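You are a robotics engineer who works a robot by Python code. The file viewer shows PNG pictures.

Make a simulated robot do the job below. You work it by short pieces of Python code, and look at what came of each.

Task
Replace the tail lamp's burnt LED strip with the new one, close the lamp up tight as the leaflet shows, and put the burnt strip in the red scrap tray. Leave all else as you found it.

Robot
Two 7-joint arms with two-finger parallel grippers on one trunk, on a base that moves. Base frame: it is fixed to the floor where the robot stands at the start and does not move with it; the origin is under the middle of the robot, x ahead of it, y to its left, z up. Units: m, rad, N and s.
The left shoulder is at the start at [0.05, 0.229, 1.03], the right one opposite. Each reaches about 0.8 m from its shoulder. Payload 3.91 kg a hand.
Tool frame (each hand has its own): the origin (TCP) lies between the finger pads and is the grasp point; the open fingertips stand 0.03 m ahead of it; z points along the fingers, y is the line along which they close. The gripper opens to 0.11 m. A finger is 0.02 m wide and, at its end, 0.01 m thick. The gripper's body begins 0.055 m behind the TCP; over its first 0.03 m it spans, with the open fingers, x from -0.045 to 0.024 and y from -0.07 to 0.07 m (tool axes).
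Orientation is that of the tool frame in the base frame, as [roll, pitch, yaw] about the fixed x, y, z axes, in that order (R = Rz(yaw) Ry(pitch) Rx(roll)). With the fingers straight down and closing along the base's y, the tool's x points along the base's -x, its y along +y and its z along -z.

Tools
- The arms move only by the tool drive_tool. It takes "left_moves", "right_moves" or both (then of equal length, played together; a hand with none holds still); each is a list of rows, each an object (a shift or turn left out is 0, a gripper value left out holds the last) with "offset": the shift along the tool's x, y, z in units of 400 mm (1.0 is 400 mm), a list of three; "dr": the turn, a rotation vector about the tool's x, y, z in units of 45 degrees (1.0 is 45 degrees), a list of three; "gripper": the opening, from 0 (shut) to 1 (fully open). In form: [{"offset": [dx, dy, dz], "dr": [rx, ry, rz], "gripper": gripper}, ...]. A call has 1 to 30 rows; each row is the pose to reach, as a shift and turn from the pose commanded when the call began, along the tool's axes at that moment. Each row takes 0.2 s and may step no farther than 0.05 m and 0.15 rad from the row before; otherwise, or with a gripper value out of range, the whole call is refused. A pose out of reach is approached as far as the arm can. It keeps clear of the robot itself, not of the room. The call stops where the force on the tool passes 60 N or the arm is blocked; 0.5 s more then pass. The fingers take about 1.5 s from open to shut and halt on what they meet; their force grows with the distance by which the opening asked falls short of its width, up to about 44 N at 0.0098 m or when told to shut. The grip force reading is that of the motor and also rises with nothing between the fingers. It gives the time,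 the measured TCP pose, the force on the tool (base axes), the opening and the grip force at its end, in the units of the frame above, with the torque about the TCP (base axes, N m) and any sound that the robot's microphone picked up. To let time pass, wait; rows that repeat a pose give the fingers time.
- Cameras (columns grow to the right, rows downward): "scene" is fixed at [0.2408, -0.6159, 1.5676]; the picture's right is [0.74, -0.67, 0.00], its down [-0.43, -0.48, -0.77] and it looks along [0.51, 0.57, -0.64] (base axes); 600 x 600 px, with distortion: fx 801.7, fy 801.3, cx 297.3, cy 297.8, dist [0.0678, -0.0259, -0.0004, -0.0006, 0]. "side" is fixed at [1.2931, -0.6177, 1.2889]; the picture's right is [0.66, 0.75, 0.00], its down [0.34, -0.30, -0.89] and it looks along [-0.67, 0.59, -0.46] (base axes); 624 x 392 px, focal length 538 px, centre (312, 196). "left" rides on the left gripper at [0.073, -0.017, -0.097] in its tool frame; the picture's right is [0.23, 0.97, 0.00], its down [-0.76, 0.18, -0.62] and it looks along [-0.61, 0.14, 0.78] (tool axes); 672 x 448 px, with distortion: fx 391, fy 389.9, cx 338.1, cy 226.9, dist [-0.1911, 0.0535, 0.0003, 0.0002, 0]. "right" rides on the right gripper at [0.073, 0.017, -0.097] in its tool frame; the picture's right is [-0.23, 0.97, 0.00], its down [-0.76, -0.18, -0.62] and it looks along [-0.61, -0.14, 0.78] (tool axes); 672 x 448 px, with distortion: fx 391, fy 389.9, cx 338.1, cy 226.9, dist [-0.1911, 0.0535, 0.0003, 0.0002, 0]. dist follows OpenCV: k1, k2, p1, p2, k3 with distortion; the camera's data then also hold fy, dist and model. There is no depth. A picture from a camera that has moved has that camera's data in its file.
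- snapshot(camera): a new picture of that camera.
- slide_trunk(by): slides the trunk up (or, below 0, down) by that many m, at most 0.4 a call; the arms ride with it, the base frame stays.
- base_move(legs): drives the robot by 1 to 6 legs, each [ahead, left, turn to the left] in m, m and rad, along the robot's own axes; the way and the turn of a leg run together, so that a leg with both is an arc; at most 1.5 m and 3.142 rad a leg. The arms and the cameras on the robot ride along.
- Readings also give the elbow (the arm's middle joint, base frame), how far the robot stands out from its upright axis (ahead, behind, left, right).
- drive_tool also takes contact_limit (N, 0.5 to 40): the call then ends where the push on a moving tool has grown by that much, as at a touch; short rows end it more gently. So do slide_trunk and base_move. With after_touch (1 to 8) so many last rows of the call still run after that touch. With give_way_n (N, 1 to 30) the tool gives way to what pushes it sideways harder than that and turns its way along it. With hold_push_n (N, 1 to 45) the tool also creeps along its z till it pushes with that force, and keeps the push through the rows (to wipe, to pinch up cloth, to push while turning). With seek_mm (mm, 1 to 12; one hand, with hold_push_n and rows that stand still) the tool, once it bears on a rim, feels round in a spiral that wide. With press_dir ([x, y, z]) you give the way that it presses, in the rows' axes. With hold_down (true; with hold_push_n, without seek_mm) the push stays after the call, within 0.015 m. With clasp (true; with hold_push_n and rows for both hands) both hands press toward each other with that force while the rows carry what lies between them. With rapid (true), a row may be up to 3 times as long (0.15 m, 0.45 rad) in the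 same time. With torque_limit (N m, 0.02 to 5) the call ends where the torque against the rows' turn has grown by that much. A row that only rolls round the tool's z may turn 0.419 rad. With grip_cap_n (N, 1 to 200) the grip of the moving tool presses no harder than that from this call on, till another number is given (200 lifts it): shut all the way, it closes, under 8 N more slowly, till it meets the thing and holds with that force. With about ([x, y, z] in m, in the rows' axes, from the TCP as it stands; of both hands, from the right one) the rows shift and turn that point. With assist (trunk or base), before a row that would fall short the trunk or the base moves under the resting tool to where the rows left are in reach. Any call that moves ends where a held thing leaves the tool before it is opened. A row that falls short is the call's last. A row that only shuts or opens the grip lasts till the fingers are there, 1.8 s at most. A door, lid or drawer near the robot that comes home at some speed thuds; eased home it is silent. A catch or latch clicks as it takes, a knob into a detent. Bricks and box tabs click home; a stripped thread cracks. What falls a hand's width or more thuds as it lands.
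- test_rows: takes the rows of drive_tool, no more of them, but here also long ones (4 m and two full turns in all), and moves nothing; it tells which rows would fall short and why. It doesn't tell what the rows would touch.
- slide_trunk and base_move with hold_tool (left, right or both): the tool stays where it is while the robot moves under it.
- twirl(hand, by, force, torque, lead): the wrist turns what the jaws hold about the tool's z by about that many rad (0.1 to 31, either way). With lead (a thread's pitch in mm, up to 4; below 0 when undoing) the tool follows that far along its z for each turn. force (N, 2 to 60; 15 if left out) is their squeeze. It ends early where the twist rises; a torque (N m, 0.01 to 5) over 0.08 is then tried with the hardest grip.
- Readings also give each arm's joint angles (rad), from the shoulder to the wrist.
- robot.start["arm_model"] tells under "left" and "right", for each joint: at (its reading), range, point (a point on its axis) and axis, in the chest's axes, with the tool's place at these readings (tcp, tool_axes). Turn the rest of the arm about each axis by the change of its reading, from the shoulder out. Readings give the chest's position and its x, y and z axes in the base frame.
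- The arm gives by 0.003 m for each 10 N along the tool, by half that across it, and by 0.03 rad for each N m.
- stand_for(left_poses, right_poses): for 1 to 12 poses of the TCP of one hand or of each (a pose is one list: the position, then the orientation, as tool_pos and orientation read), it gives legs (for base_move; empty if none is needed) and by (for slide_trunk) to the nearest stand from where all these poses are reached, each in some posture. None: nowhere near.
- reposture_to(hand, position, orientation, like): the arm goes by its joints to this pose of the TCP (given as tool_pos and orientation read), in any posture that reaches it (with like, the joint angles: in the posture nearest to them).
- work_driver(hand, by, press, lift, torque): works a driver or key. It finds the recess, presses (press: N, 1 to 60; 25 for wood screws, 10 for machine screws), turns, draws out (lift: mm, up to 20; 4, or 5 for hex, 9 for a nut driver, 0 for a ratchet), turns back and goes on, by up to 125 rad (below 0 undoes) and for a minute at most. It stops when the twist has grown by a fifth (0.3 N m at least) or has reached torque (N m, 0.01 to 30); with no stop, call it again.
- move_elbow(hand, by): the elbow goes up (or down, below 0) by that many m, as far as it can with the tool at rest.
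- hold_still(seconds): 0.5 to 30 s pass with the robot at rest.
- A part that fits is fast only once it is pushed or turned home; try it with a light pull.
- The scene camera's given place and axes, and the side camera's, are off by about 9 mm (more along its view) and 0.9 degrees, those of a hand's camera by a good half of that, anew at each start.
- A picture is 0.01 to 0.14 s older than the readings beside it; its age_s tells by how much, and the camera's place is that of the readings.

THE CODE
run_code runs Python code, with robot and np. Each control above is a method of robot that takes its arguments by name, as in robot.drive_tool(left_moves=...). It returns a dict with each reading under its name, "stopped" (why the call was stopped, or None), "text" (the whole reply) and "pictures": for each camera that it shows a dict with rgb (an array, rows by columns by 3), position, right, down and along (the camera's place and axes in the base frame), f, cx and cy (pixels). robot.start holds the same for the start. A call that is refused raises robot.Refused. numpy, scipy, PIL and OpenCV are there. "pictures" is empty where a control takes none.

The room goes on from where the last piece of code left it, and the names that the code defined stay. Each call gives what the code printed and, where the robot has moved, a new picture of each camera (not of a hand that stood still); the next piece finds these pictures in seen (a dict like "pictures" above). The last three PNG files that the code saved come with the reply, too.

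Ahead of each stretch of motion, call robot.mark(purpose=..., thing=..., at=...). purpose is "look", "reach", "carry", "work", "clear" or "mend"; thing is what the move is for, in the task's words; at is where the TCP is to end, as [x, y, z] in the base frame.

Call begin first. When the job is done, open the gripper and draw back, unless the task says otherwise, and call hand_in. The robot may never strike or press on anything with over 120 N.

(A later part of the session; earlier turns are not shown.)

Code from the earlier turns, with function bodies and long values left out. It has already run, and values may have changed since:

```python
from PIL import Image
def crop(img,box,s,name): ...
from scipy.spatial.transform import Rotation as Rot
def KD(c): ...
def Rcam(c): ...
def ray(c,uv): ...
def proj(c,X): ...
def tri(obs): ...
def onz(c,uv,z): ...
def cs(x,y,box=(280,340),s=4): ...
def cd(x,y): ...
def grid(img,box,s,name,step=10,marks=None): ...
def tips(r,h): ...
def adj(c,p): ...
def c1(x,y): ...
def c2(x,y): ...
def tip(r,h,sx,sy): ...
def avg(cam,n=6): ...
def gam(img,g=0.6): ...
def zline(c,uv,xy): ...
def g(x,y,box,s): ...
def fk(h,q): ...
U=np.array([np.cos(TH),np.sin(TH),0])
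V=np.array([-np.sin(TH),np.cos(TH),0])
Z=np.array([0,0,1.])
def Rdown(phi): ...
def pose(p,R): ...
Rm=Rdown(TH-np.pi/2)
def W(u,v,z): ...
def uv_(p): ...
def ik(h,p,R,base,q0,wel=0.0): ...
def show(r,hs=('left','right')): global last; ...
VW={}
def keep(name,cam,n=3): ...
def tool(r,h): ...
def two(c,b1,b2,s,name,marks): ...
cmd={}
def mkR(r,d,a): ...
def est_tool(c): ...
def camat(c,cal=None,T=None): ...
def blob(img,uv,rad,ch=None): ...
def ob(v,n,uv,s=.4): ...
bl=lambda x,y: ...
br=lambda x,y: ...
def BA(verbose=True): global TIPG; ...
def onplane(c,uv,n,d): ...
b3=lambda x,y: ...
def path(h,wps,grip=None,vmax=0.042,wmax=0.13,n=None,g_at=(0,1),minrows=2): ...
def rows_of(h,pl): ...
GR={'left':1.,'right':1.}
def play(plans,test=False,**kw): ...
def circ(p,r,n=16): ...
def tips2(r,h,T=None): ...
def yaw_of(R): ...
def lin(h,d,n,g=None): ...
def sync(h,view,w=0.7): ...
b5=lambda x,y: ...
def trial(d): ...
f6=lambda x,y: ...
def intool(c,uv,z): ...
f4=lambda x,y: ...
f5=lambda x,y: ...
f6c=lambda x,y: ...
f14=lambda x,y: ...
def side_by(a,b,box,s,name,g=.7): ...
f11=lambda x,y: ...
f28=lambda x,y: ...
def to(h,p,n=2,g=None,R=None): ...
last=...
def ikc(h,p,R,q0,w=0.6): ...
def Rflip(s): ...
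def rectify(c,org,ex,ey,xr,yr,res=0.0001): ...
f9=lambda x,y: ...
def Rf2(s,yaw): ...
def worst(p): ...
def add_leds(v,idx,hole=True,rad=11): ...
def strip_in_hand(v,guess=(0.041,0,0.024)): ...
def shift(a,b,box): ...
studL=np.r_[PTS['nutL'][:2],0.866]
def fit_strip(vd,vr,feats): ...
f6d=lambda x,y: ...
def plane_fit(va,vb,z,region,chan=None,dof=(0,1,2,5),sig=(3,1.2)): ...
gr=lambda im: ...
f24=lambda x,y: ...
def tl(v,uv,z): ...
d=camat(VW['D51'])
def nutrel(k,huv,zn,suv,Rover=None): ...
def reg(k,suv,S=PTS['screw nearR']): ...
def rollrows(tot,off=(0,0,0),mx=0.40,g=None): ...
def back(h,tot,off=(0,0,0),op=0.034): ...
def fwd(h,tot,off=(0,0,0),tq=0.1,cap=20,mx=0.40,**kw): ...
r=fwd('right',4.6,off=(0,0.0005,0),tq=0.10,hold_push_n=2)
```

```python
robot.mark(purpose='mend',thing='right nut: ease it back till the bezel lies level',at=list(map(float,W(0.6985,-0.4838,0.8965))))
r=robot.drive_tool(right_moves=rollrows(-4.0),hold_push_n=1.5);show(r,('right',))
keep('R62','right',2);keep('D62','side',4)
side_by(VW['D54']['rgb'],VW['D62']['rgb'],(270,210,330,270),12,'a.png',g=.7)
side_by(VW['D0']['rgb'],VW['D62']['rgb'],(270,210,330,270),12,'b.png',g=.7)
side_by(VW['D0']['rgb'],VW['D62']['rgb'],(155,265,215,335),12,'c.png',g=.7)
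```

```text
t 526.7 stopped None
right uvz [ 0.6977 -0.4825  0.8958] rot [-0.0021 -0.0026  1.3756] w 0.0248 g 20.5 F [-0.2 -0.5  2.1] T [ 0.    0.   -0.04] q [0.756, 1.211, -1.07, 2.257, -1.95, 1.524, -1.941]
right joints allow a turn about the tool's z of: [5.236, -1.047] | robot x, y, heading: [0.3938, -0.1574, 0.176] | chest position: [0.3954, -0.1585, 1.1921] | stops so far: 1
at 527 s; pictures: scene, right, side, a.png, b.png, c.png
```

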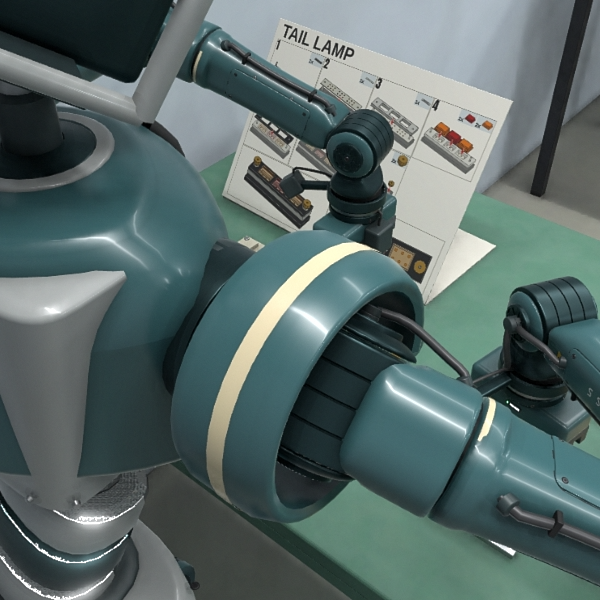

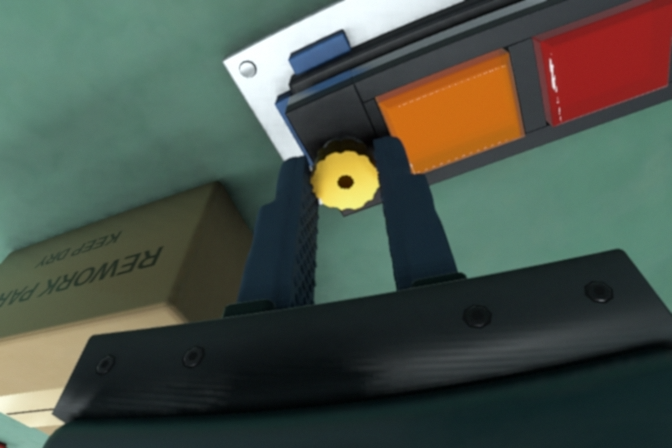

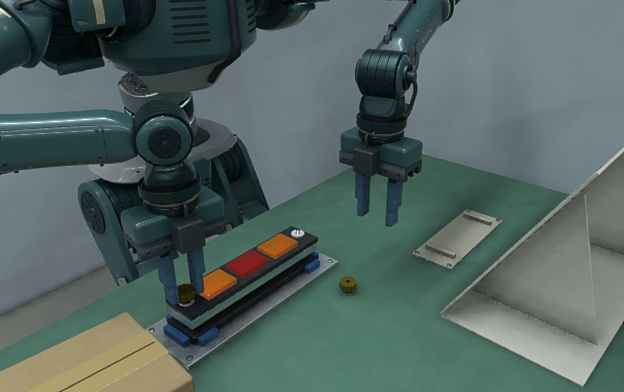

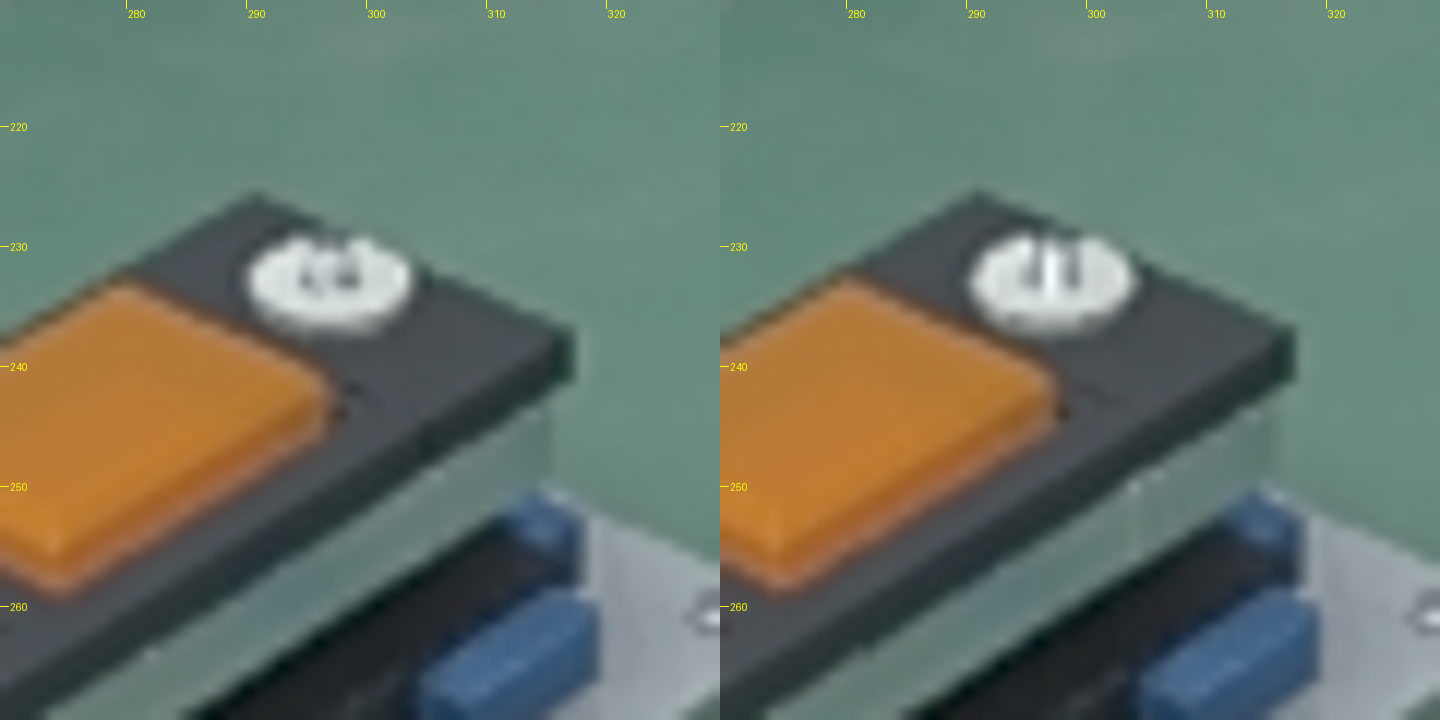

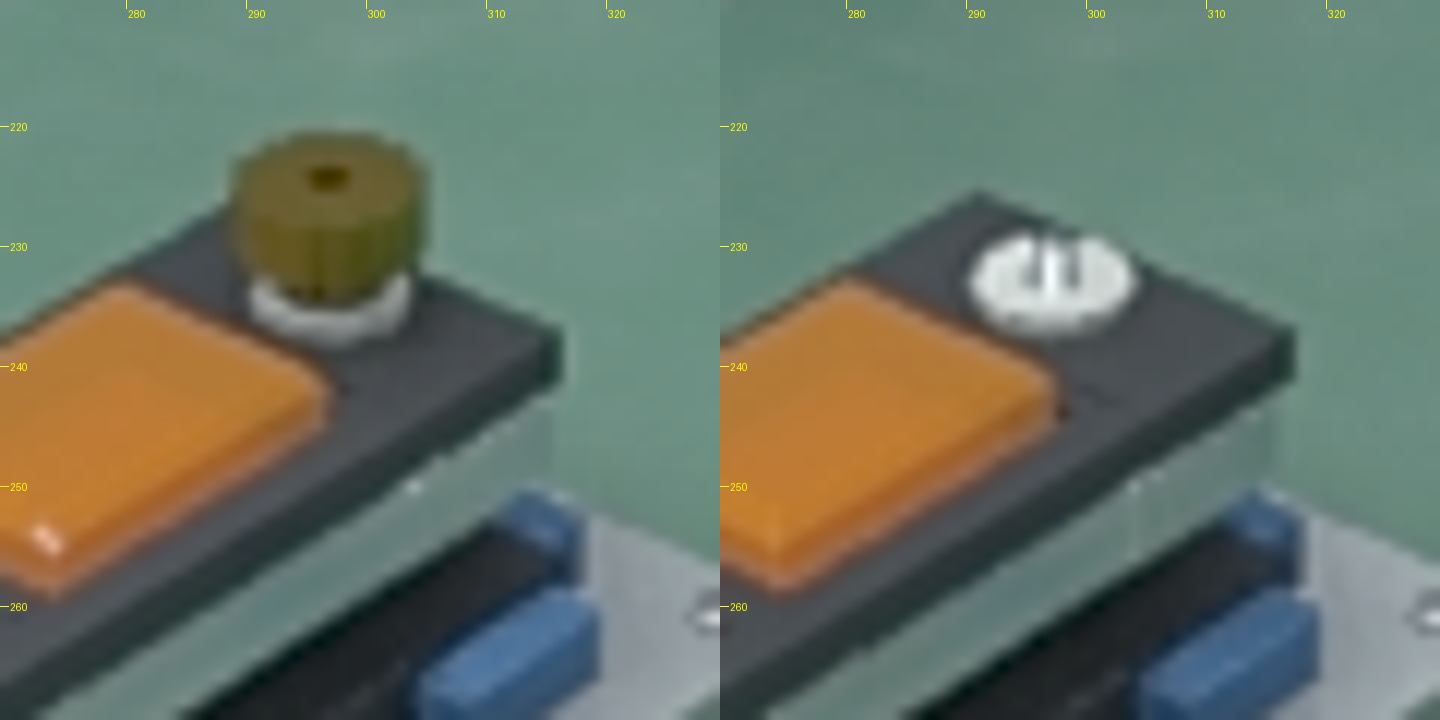

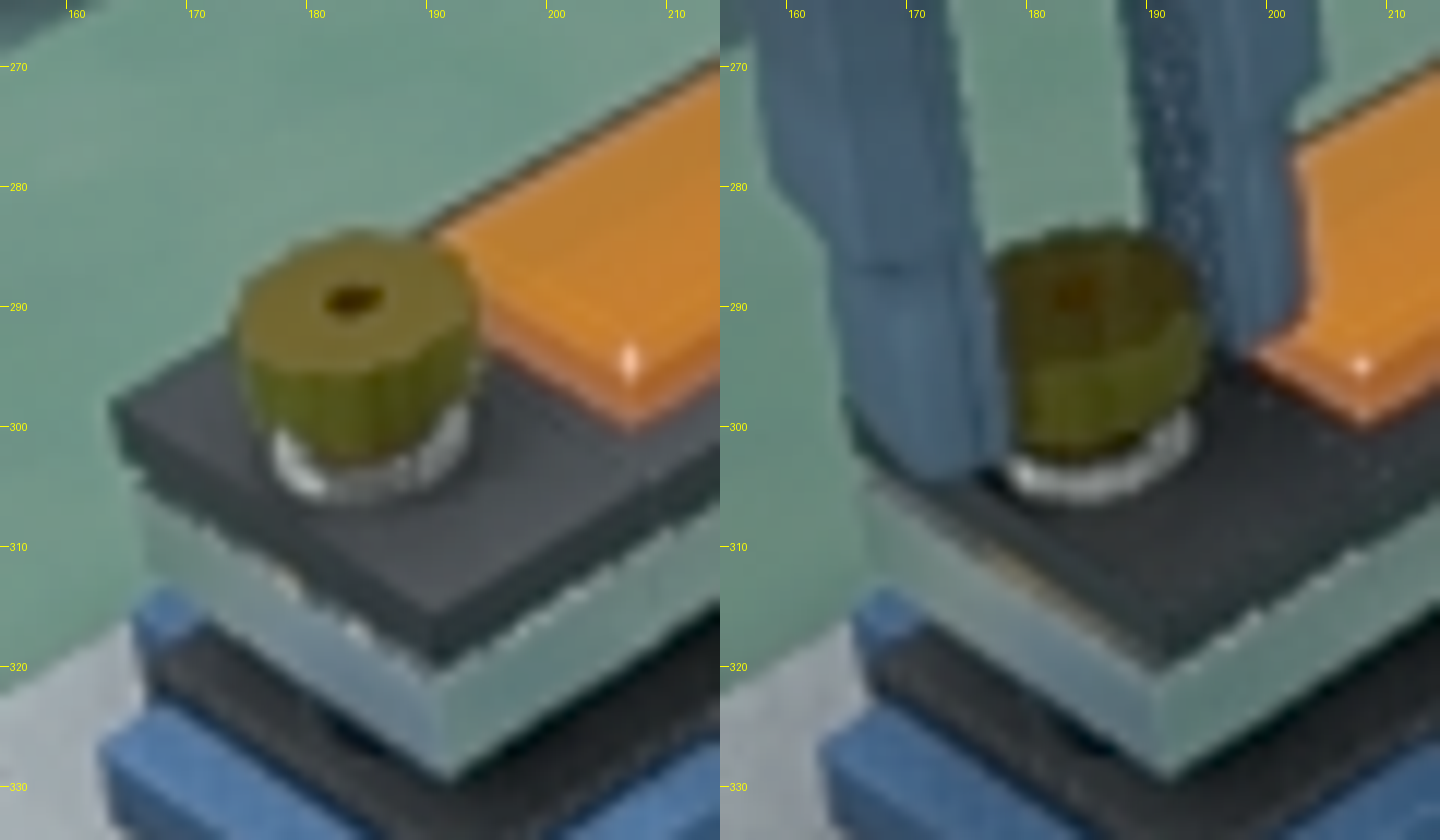

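```python
keep('L62','left',4)
Image.fromarray(VW['L62']['rgb']).save('a.png')
print(uv_(cmd['left'][0]),np.round(Rot.from_matrix(cmd['left'][1]@Rm.T).as_rotvec(),4))
c=camat(VW['L62']);print(uv_(est_tool(VW['L62'])[0]))
px=proj(c,W(0.7997,-0.2705,0.8153));print(px)
h=blob(VW['L62']['rgb'],px,7);print(h,uv_(onz(c,h,0.8153)))
hd=blob(VW['D62']['rgb'],proj(d,W(0.7997,-0.2705,0.8153)),3.5);print(hd,uv_(onz(d,hd,0.8153)),uv_(tri([(c,h),(d,hd)])[0]))
print(proj(c,studL))
for k,v in VW.items():
    if v['cam']=='left':
        p,R=est_tool(v);print(k,uv_(p),np.round(Rot.from_matrix(R@Rm.T).as_rotvec()@np.array([U,V,Z]).T,3),v['r']['left_width'])
```

```text
[ 0.8  -0.2   0.92] [-0. -0.  0.]
[ 0.7985 -0.2002  0.9216]
[312.6533 206.3671]
[311.4877 206.6498] [ 0.799  -0.2709  0.8153]
[347.5843 280.7362] [ 0.7997 -0.2706  0.8153] [ 0.7993 -0.2707  0.8153]
[120.8857 224.7809]
L1 [ 0.8781 -0.1352  1.0564] [0.001 0.    1.594] 0.1098
L0 [ 0.5175 -0.0085  0.965 ] [-0.   -0.    1.42] 0.1098
L11 [ 0.699  -0.2691  0.9485] [ 0.004 -0.002  0.002] 0.0397
L12 [ 0.6986 -0.2668  0.8964] [-0.002  0.005 -0.007] 0.0397
L13 [ 0.6981 -0.2676  0.8968] [-0.015  0.001  2.621] 0.0374
L14 [ 0.6964 -0.2675  0.8977] [-0.016 -0.002  2.62 ] 0.0374
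L15 [ 0.6992 -0.2682  0.9045] [ 0.    -0.003  2.457] 0.0237
L16 [ 0.7996 -0.2704  0.837 ] [ 0.001 -0.003  0.   ] 0.0231
L17 [ 0.7996 -0.2704  0.8369] [ 0.001 -0.003  0.   ] 0.0401
L18 [ 0.6986 -0.3776  0.8806] [ 0.006 -0.002 -0.006] 0.0743
L19 [ 0.6986 -0.3771  0.8786] [ 0.004 -0.    -0.006] 0.055
L20 [ 0.6986 -0.3763  0.9065] [ 0.005 -0.002 -0.006] 0.055
L21 [ 0.6999 -0.0707  0.831 ] [ 0.006 -0.002 -0.006] 0.055
L22 [ 0.6999 -0.0707  0.831 ] [ 0.006 -0.002 -0.006] 0.0722
L23 [ 0.697  -0.3745  0.864 ] [ 0.007 -0.002 -0.007] 0.0722
L24 [ 0.7    -0.3775  0.867 ] [ 0.007  0.    -0.008] 0.051
L25 [ 0.6998 -0.3773  0.9096] [ 0.006  0.    -0.006] 0.051
L26 [ 0.6992 -0.3777  0.8824] [ 0.003 -0.005 -0.007] 0.051
L27 [ 0.6997 -0.378   0.961 ] [ 0.    -0.004 -0.006] 0.051
L28 [ 0.7588 -0.2812  1.2751] [ 0.008  0.001 -0.006] 0.051
L29 [ 0.7588 -0.2811  1.2751] [ 0.008  0.001 -0.006] 0.051
L32 [ 0.7588 -0.281   1.2751] [ 0.008  0.001 -0.007] 0.051
L33 [0.7203 0.0106 1.277 ] [ 0.008  0.001 -0.007] 0.051
L42 [ 0.6974 -0.3759  0.9071] [ 0.008  0.001 -0.007] 0.051
L43 [ 0.6989 -0.3776  0.8672] [ 0.005  0.002 -0.006] 0.051
L44 [ 0.6989 -0.3776  0.8672] [ 0.005  0.002 -0.006] 0.072
L45 [ 0.6987 -0.0678  0.8348] [ 0.004 -0.002 -0.009] 0.072
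L46 [ 0.7014 -0.0712  0.8312] [ 0.004 -0.001 -0.007] 0.0553
L47 [ 0.696  -0.3783  0.9038] [ 0.005 -0.001 -0.008] 0.0552
L48 [ 0.699  -0.3774  0.8793] [ 0.004 -0.001 -0.007] 0.0552
L49 [ 0.7988 -0.1996  0.9212] [ 0.005 -0.006 -0.002] 0.0403
L61 [ 0.7986 -0.2002  0.9214] [ 0.005 -0.005 -0.002] 0.0403
L62 [ 0.7985 -0.2002  0.9216] [ 0.005 -0.005 -0.002] 0.0403
at 527 s; pictures: a.png
```

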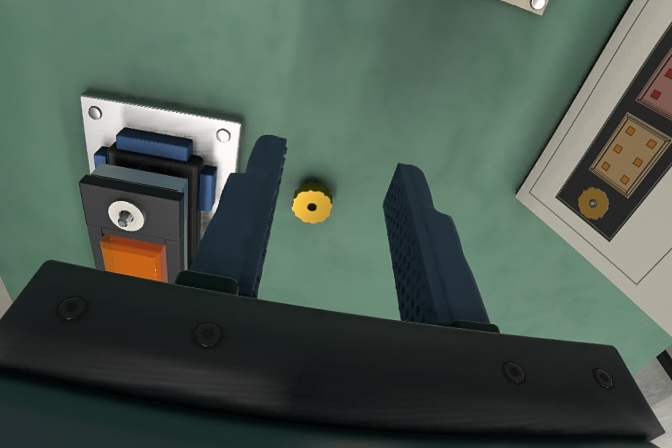

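```python
Rz=lambda a:Rot.from_rotvec([0,0,a]).as_matrix()
cmd['right']=(est_tool(VW['R62'])[0]-0.0005*Z,Rz(1.376)@Rm);GR['right']=0.0
print(uv_(cmd['right'][0]))
RR=Rz(1.98)@Rm;RLn=Rz(1.1)@Rm
pr0=cmd['right'][0].copy()
plR=[(pr0,cmd['right'][1],0.038/0.11)]*3+path('right',[(pr0+0.03*Z,Rz(1.45)@Rm),(W(0.70,-0.52,0.955),Rz(1.75)@Rm),(W(0.70,-0.58,0.96),RR)],vmax=0.03)
pN=W(0.7995,-0.2707,0.8365)
plL=path('left',[(W(0.7995,-0.255,0.895),Rz(0.8)@Rm),(W(0.7995,-0.2707,0.862),RLn),(pN,RLn)],vmax=0.02,wmax=0.125)
print(len(plR),len(plL))
r=play({'left':plL,'right':plR},test=True)
robot.mark(purpose='reach',thing='left nut',at=list(map(float,pN)))
r=play({'left':plL,'right':plR})
keep('L63','left',3);keep('D63','side',4)
print(blob(VW['L63']['rgb'],np.array((335.5,185)),12))
```

```text
[ 0.6975 -0.4832  0.8952]
11 13
every row is in reach
t 529.5 stopped None
left uvz [ 0.7987 -0.2697  0.8366] rot [ 0.0063 -0.0043  1.0986] w 0.0403 g 0.1 F [-0.1 -0.5 -0.3] T [-0.06 -0.03 -0.01] q [1.452, -0.028, -1.963, 1.316, 1.548, -1.171, 0.874]
right uvz [ 0.699  -0.5801  0.9613] rot [ 0.0026 -0.0102  1.9798] w 0.0384 g 0.1 F [0.2 0.3 0.1] T [0.02 0.04 0.  ] q [0.826, 1.546, -0.962, 2.203, -1.66, 1.466, -2.873]
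left joints allow a turn about the tool's z of: [3.84, -2.094] | right joints allow a turn about the tool's z of: [5.76, 0.0] | robot x, y, heading: [0.3938, -0.1574, 0.176] | chest position: [0.3956, -0.1595, 1.1895] | stops so far: 1
left cmd [ 0.7995 -0.2707  0.8365]
right cmd [ 0.7  -0.58  0.96]
[335.8135 186.3492]
at 530 s; pictures: scene, right, left, side
```

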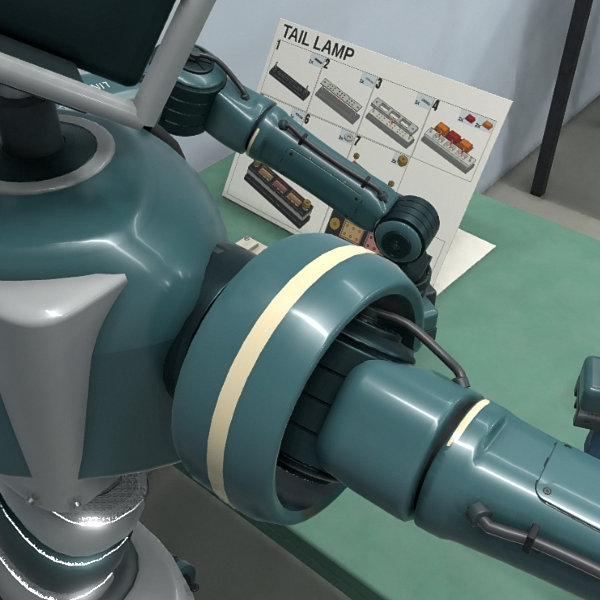

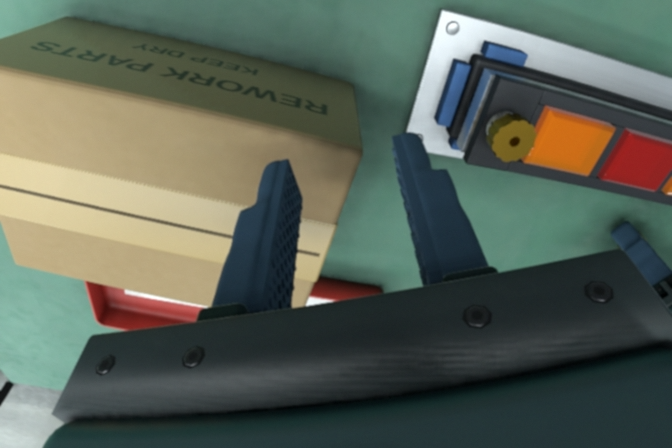

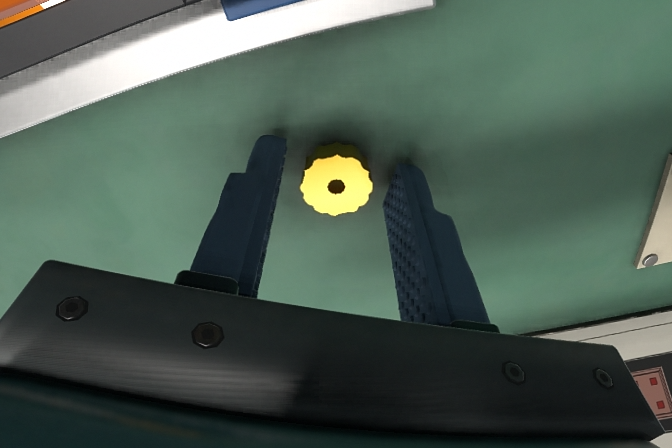

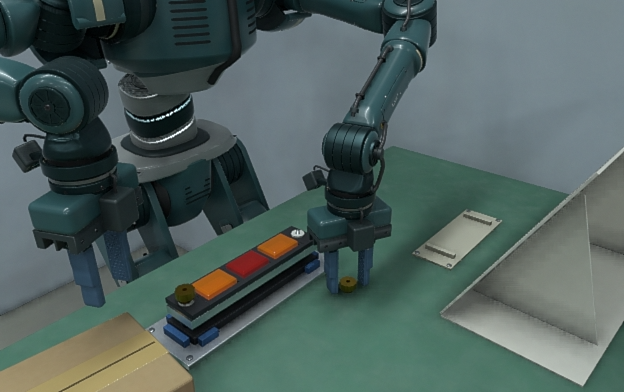

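```python
grid(VW['L62']['rgb'],(95,185,160,250),12,'a.png',marks=[proj(camat(VW['L62']),[*studL[:2],z]) for z in (0.859,0.866)])
p0,R0=cmd['left']
robot.mark(purpose='reach',thing='left nut',at=list(map(float,p0)))
r=play({'left':[(p0,R0,0.0)]},grip_cap_n=20)
assert 0.021<r['left_width']<0.028
pH=W(0.6990,-0.2680,0.909)
robot.mark(purpose='carry',thing='left nut',at=list(map(float,W(0.6990,-0.2680,0.8995))))
pl=path('left',[(W(0.7995,-0.2707,0.86),None),(W(0.785,-0.270,0.905),None),(W(0.73,-0.269,0.925),None),(W(0.701,-0.268,0.919),None),(pH,None)],vmax=0.025)
r=play({'left':pl})
keep('L64','left',3);keep('D64','side',4)
print(blob(VW['L64']['rgb'],np.array((335.5,185)),12))
grid(gam(VW['D64']['rgb'],.7),(275,200,325,250),16,'b.png',step=5,marks=[proj(d,[*studL[:2],z]) for z in (0.859,0.866,0.888)])
grid(gam(VW['L64']['rgb'],.8),(255,60,415,230),6,'c.png')
```

```text
t 530.9 stopped None
left uvz [ 0.7988 -0.2699  0.8367] rot [ 0.0025 -0.0041  1.0936] w 0.0252 g 16.5 F [-0.2 -0.8  0.2] T [-0.01  0.02  0.03] q [1.452, -0.028, -1.963, 1.316, 1.546, -1.169, 0.874]
left joints allow a turn about the tool's z of: [3.84, -2.094] | robot x, y, heading: [0.3938, -0.1574, 0.176] | chest position: [0.3956, -0.1594, 1.1895] | stops so far: 1
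left cmd [ 0.7995 -0.2707  0.8365]
t 533.1 stopped None
left uvz [ 0.6979 -0.2675  0.9096] rot [ 0.0049 -0.0039  1.0966] w 0.025 g 17.1 F [-0.6 -0.3 -0.2] T [0.   0.01 0.01] q [1.63, 0.038, -1.908, 1.796, 1.553, -1.237, 1.253]
left joints allow a turn about the tool's z of: [4.189, -1.745] | robot x, y, heading: [0.3938, -0.1574, 0.176] | chest position: [0.3945, -0.1591, 1.1882] | stops so far: 1
left cmd [ 0.699 -0.268  0.909]
[336.66   186.7692]
at 533 s; pictures: scene, left, side, a.png, b.png, c.png
```

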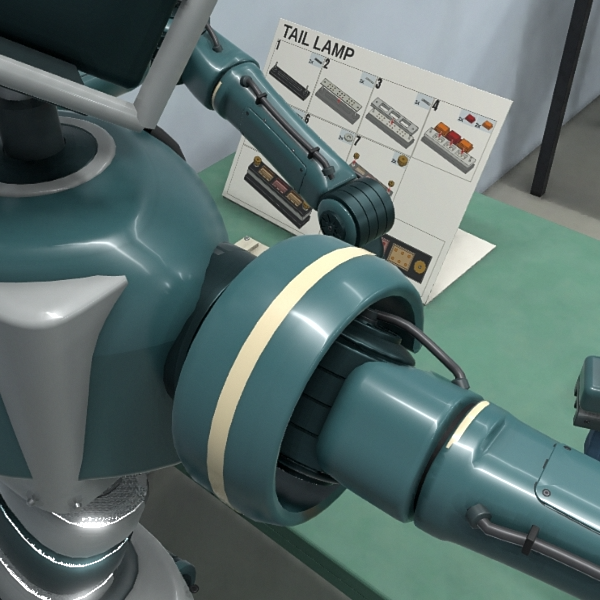

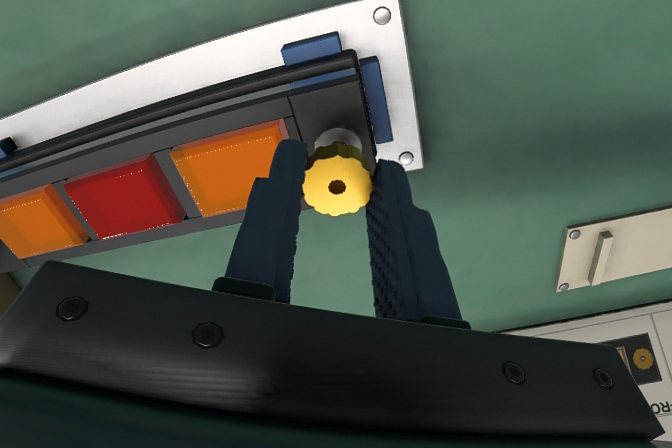

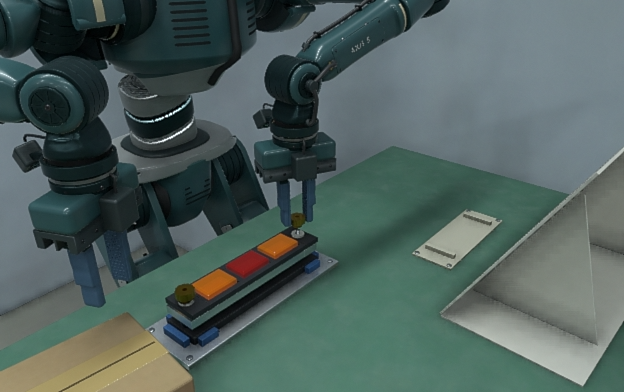

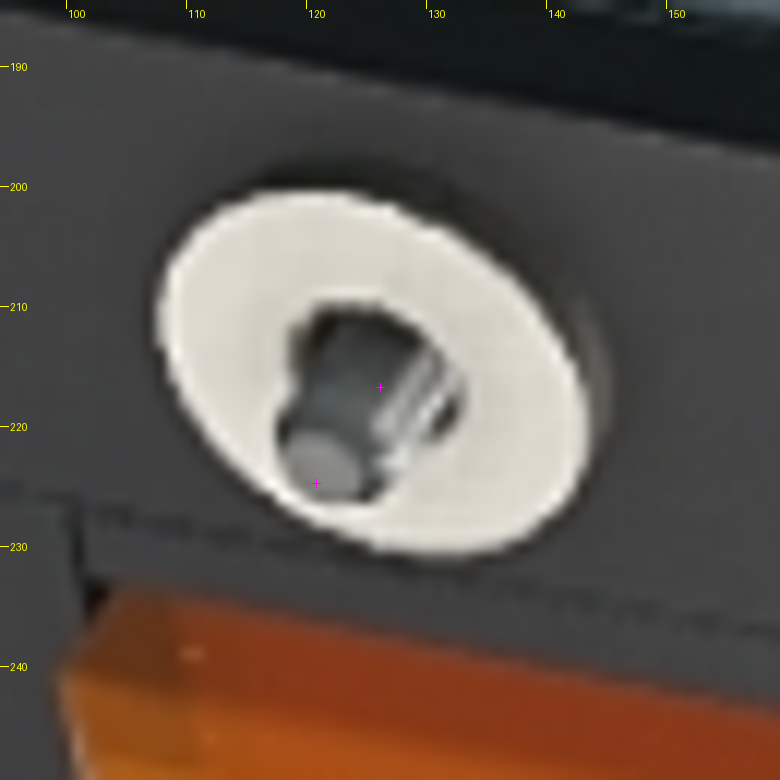

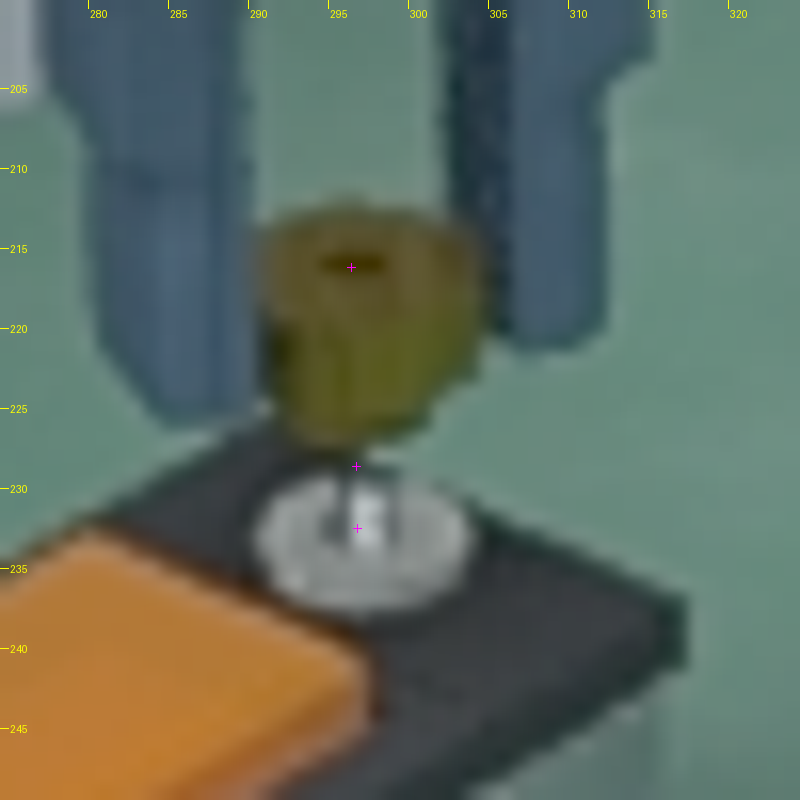

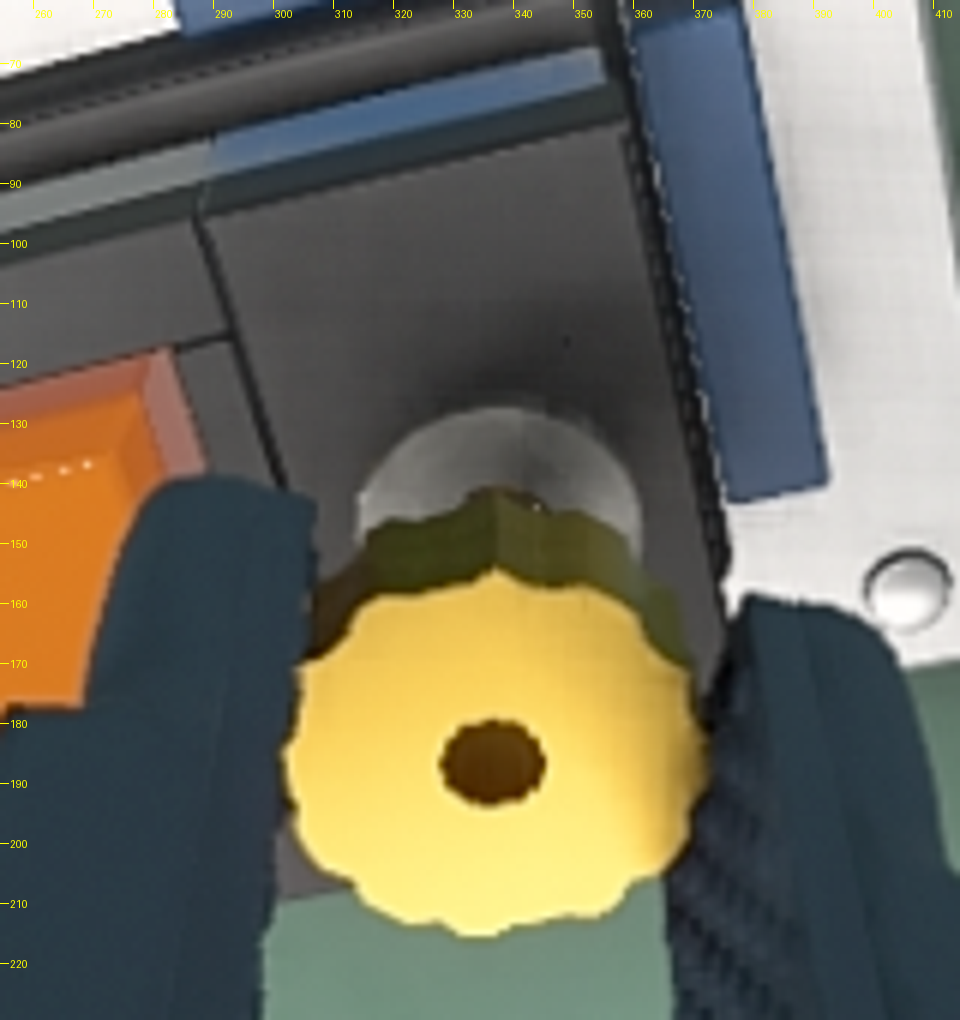

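```python
def circ(P):
    P=np.array(P)[:,:2];A=np.c_[2*P,np.ones(len(P))];s=np.linalg.lstsq(A,(P**2).sum(1),rcond=None)[0];return s[:2],np.sqrt(s[2]+s[:2]@s[:2])
from scipy.ndimage import map_coordinates
def edgepts(img,c0,angs,r0,r1):
    g=img.astype(float).mean(2);out=[]
    for a in angs:
        rr=np.linspace(r0,r1,120);x=c0[0]+rr*np.cos(a);y=c0[1]+rr*np.sin(a)
        v=map_coordinates(g,[y,x],order=3);dv=np.gradient(v);i=np.argmin(dv);out.append((x[i],y[i]))
    return np.array(out)
c62=camat(VW['L62']);E=edgepts(VW['L62']['rgb'],(125.5,215.5),np.linspace(0,2*np.pi,24,endpoint=False),12,23)
cw,rw=circ([uv_(onz(c62,e,0.859)) for e in E]);st=uv_(onz(c62,np.array((121.3,223.2)),0.866));print('washer',cw,rw,'stud',st,st[:2]-cw)
c64=camat(VW['L64']);E=edgepts(VW['L64']['rgb'],(337.5,146),np.linspace(-np.pi,0,15),15,27)
P=np.array([uv_(onz(c64,e,0.859)) for e in E])[:,:2]
from scipy.optimize import least_squares
s=least_squares(lambda x:np.linalg.norm(P-x,axis=1)-rw,P.mean(0)+[0.005,0]);print('washer now',s.x,np.round(s.fun*1e3,2),circ(P))
h=blob(VW['L64']['rgb'],np.array((336.6,186.7)),12);hd=blob(VW['D64']['rgb'],np.array((296.5,216)),3.5)
X,e=tri([(c64,h),(d,hd)]);print('nut tri',uv_(X),e,hd)
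pt,Rt=est_tool(VW['L64']);print(uv_(pt))
for zt in(0.0205,0.0212,0.022):print(zt,tl('L64',h,zt),uv_(pt+Rt@tl('L64',h,zt)))
```

```text
washer [ 0.6984 -0.2681] 0.010104913363356536 stud [ 0.6991 -0.2674  0.866 ] [0.0007 0.0007]
washer now [ 0.699  -0.2672] [-0.14  0.09 -0.12  0.02  0.01  0.07 -0.07  0.06  0.01 -0.03  0.04 -0.04  0.03  0.01 -0.14] (array([ 0.6989, -0.2671]), np.float64(0.010002659891133896))
nut tri [ 0.6984 -0.2675  0.8888] [array([0.2, 0.1]), array([-0.1,  0. ])] [296.8161 215.4623]
[ 0.6979 -0.2677  0.9103]
0.0205 [ 0.0002 -0.      0.0205] [ 0.6977 -0.2674  0.8898]
0.0212 [-0.0002  0.0001  0.0212] [ 0.6982 -0.2675  0.8891]
0.022 [-0.0007  0.0002  0.022 ] [ 0.6987 -0.2677  0.8883]
at 533 s; pictures: none, as the robot has not moved
```

```python
p0,R0=cmd['left'];dxy=0.0008*U+0.0006*V
pl=[(p0+dxy+z*Z,R0,None) for z in (-0.002,-0.004,-0.006,-0.0075,-0.009,-0.0105,-0.012,-0.0135)]
r=play({'left':pl},contact_limit=3)
keep('L65','left',3);keep('D65','side',4)
h=blob(VW['L65']['rgb'],np.array((336.6,186.7)),12);hd=blob(VW['D65']['rgb'],np.array((297,221.5)),3.5)
X,e=tri([(camat(VW['L65']),h),(d,hd)]);print(h,hd,'nut tri',uv_(X),e)
side_by(VW['D64']['rgb'],VW['D65']['rgb'],(270,200,330,260),12,'a.png',g=.7)
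```

```text
STOPPED: cmd from reading
t 535.3 stopped stopped in row 8 (left hand): the force on the tool changed by as much as was asked; the commanded pose now lies on the row's line, as far along as the tool got
left uvz [ 0.6982 -0.2671  0.8998] rot [ 0.0022 -0.0056  1.0966] w 0.025 g 16.8 F [0.1 1.4 0.3] T [-0.03 -0.01  0.02] q [1.609, 0.037, -1.923, 1.785, 1.532, -1.225, 1.251]
left joints allow a turn about the tool's z of: [4.189, -1.745] | robot x, y, heading: [0.3938, -0.1574, 0.176] | chest position: [0.3944, -0.1592, 1.1882] | stops so far: 1 | stopped in row 8 (left hand): the force on the tool changed by as much as was asked; the commanded pose now lies on the row's line, as far along as the tool got
left cmd [ 0.6982 -0.2671  0.8998]
[336.6403 186.7267] [297.0506 219.9864] nut tri [ 0.698  -0.2669  0.8804] [array([0.5, 0.3]), array([-0.1,  0. ])]
at 535 s; pictures: scene, left, side, a.png
```

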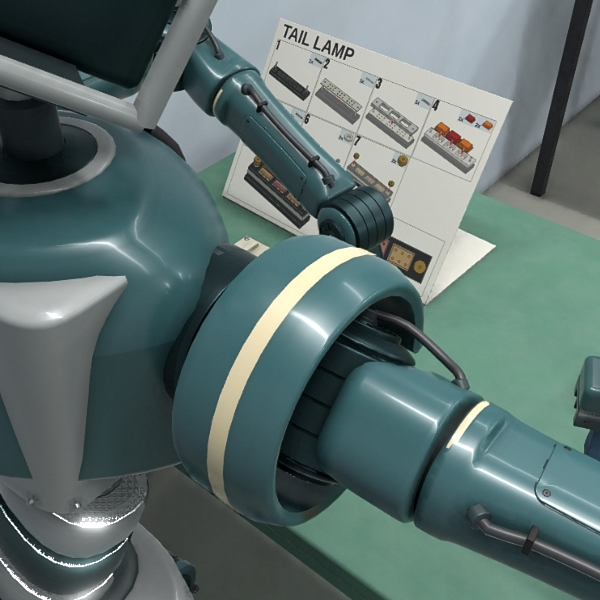

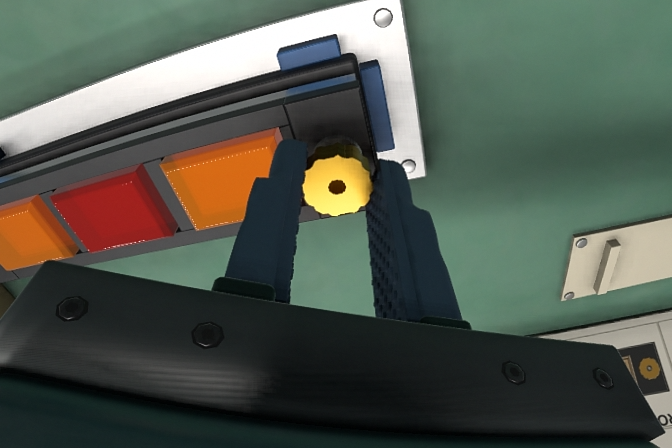

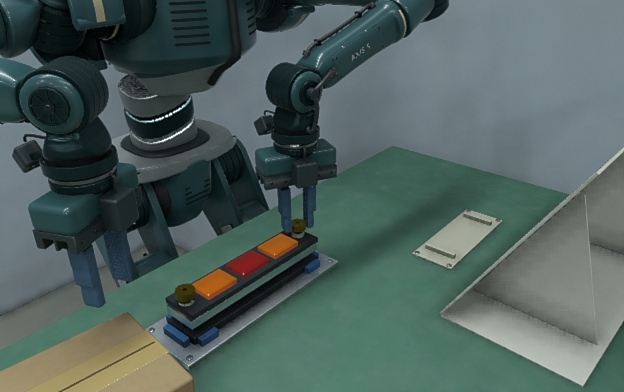

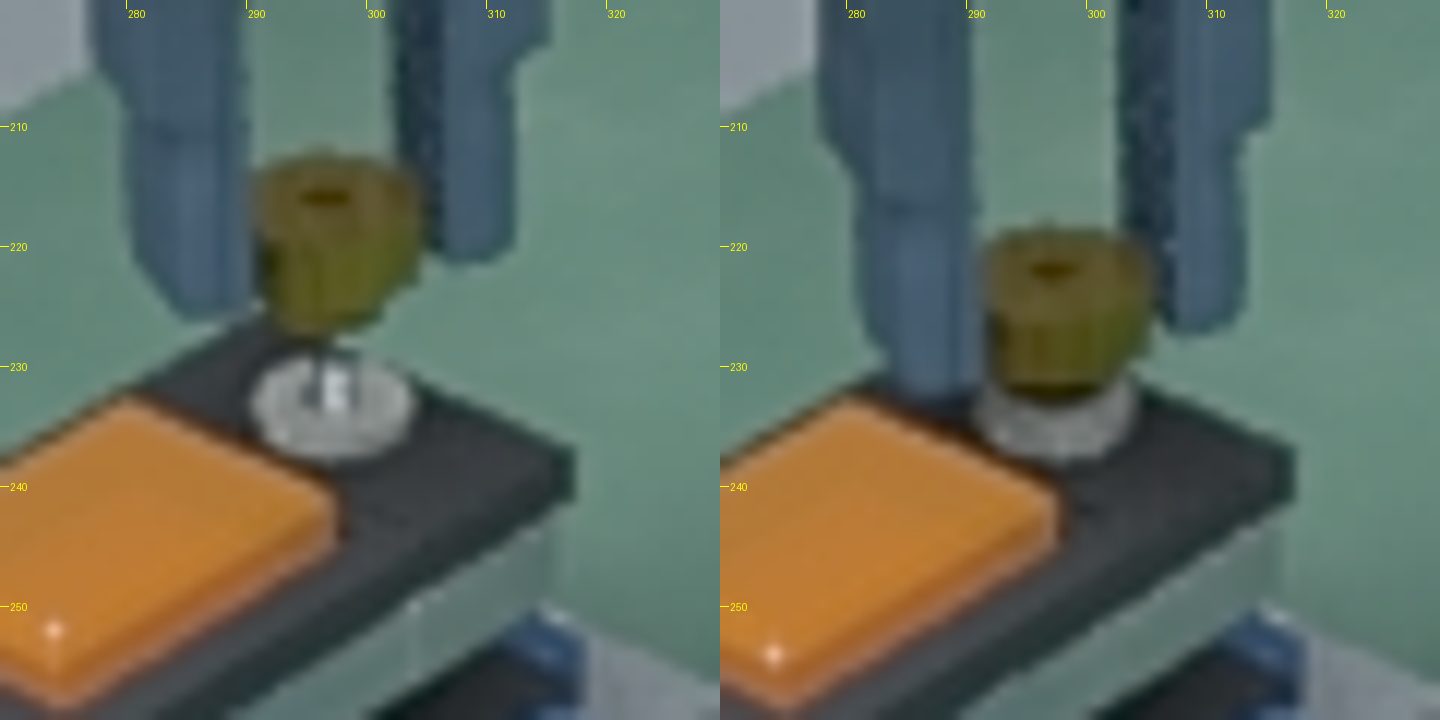

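```python
robot.mark(purpose='work',thing='left nut: screw it down',at=list(map(float,W(0.6988,-0.2675,0.896))))
r=robot.drive_tool(left_moves=rollrows(3.9,mx=0.22),hold_push_n=3.5,torque_limit=0.25);show(r,('left',))
keep('L66','left',2);keep('D66','side',3)
print(blob(VW['L66']['rgb'],np.array((336.6,186.7)),12), uv_(np.array(r['left_elbow'])))
side_by(VW['D65']['rgb'],VW['D66']['rgb'],(270,200,330,260),12,'a.png',g=.7)
```

```text
t 539.5 stopped None
left uvz [ 0.6971 -0.2672  0.8983] rot [ 0.0123  0.0006 -2.8073] w 0.025 g 16.7 F [ 1.5 -1.9  3.9] T [-0.08 -0.02  0.01] q [1.585, 0.044, -1.904, 1.789, 1.501, -1.246, -2.644]
left joints allow a turn about the tool's z of: [0.349, -5.934] | robot x, y, heading: [0.3939, -0.1574, 0.176] | chest position: [0.3945, -0.1592, 1.1882] | stops so far: 1
[336.7655 187.4966] [0.7205 0.0133 1.1854]
at 540 s; pictures: scene, left, side, a.png
```

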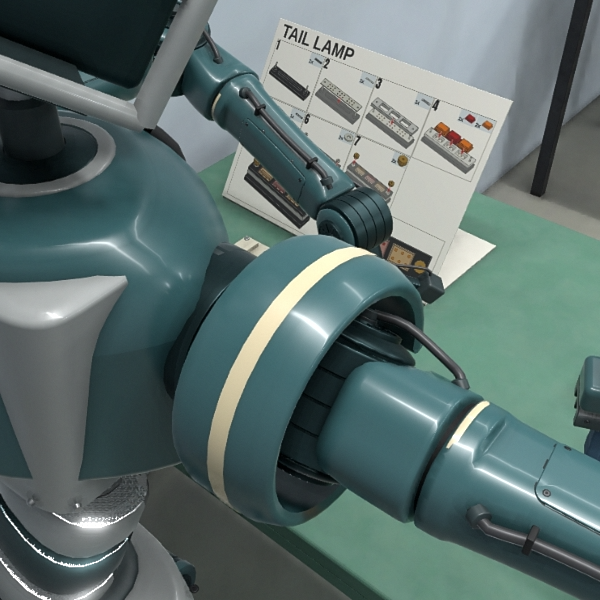

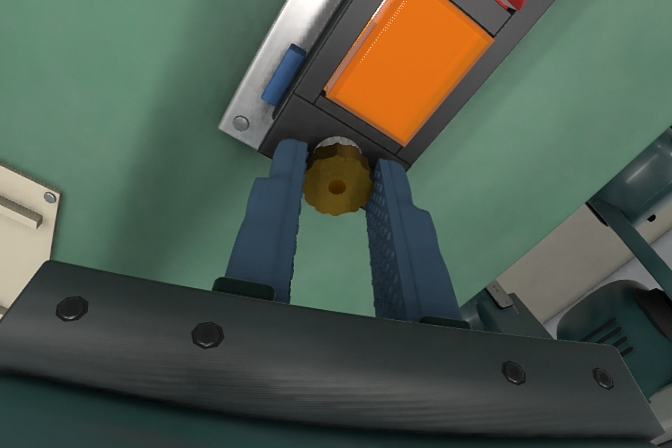

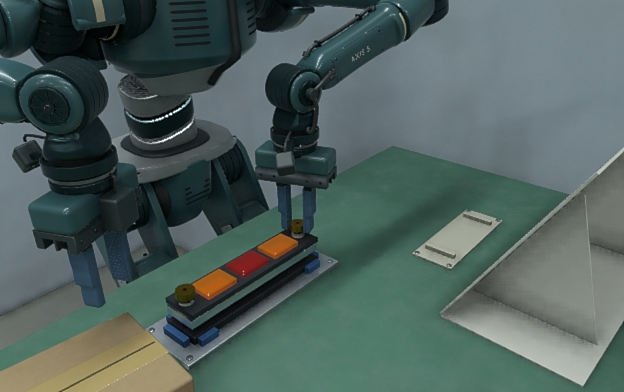

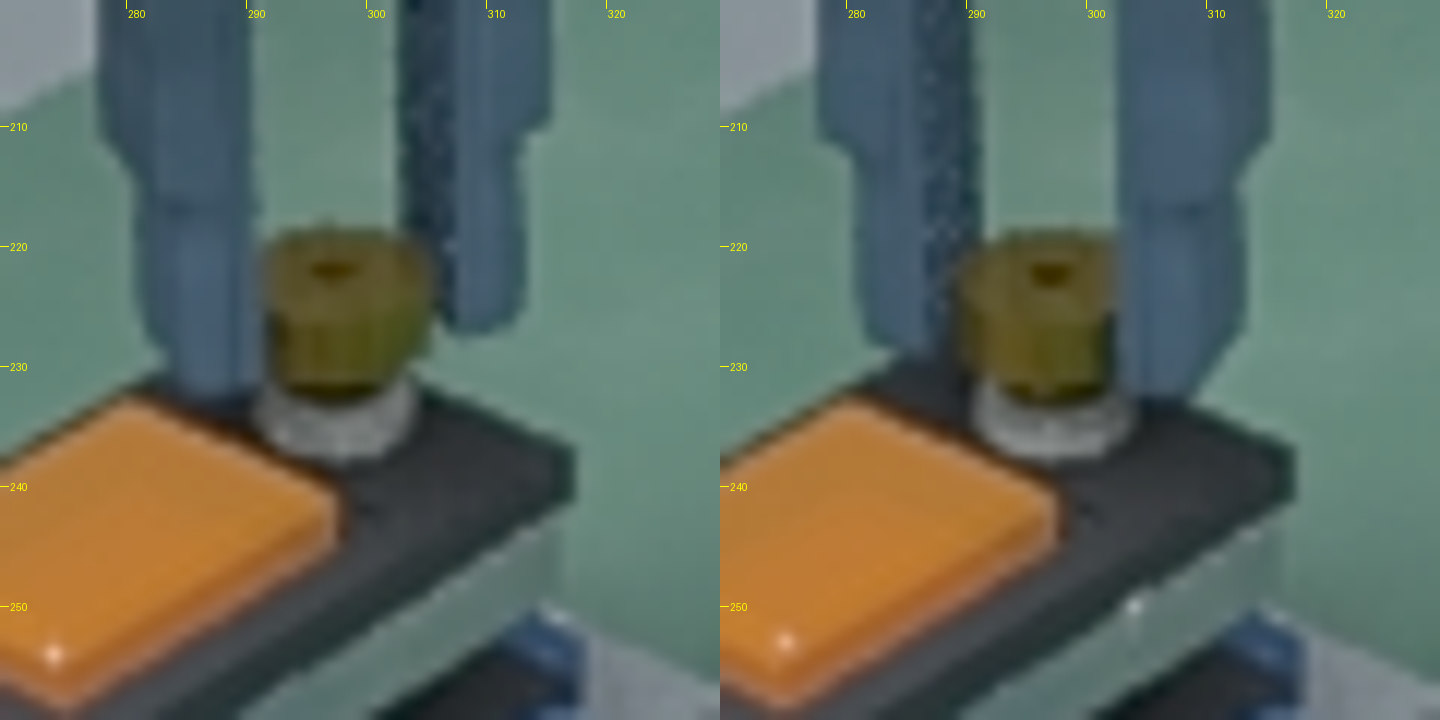

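```python
r=back('left',5.2,off=(0,0,-0.0013))
keep('L67','left',2);keep('D67','side',3);h=blob(VW['L67']['rgb'],np.array((336,186)),12);print(h)
assert np.linalg.norm(h-[335.8,186])<5
r=fwd('left',5.2,tq=0.12,hold_push_n=2)
assert r['stopped'] is None
r=back('left',5.2,off=(0,0,-0.0007))
keep('L68','left',2);keep('D68','side',3);print(blob(VW['L68']['rgb'],np.array((336,186)),12),uv_(np.array(r['left_elbow'])))
side_by(VW['D67']['rgb'],VW['D68']['rgb'],(270,200,330,260),12,'a.png',g=.7)
side_by(VW['L67']['rgb'],VW['L68']['rgb'],(230,20,430,240),4,'b.png',g=.7)
```

```text
t 543.4 stopped None
left uvz [ 0.6987 -0.2679  0.8982] rot [-0.0059 -0.006   2.4008] w 0.034 g 0.2 F [-0.2  0.2 -0.1] T [-0.02  0.02 -0.06] q [1.41, 0.091, -1.738, 1.789, 1.37, -1.433, 2.532]
left joints allow a turn about the tool's z of: [5.411, -0.524] | robot x, y, heading: [0.3938, -0.1574, 0.176] | chest position: [0.3944, -0.1591, 1.1873] | stops so far: 1
[335.4621 185.6905]
t 548.0 stopped None
left uvz [ 0.699  -0.2673  0.8971] rot [ 0.0057  0.0053 -2.8034] w 0.0232 g 17.1 F [1.5 0.7 2.2] T [ 0.03 -0.    0.02] q [1.531, 0.061, -1.854, 1.785, 1.464, -1.306, -2.651]
left joints allow a turn about the tool's z of: [0.349, -5.934] | robot x, y, heading: [0.3938, -0.1574, 0.176] | chest position: [0.3944, -0.1591, 1.1874] | stops so far: 1
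t 552.1 stopped None
left uvz [ 0.6995 -0.267   0.8975] rot [-0.0009 -0.0079  2.4018] w 0.0346 g 0.1 F [0.1 0.2 0.4] T [ 0.02 -0.   -0.03] q [1.23, 0.103, -1.576, 1.782, 1.229, -1.607, 2.48]
left joints allow a turn about the tool's z of: [5.411, -0.698] | robot x, y, heading: [0.3938, -0.1574, 0.176] | chest position: [0.3948, -0.1599, 1.1896] | stops so far: 1
[337.0434 184.8049] [0.7029 0.0338 1.0846]
at 552 s; pictures: scene, left, side, a.png, b.png
```

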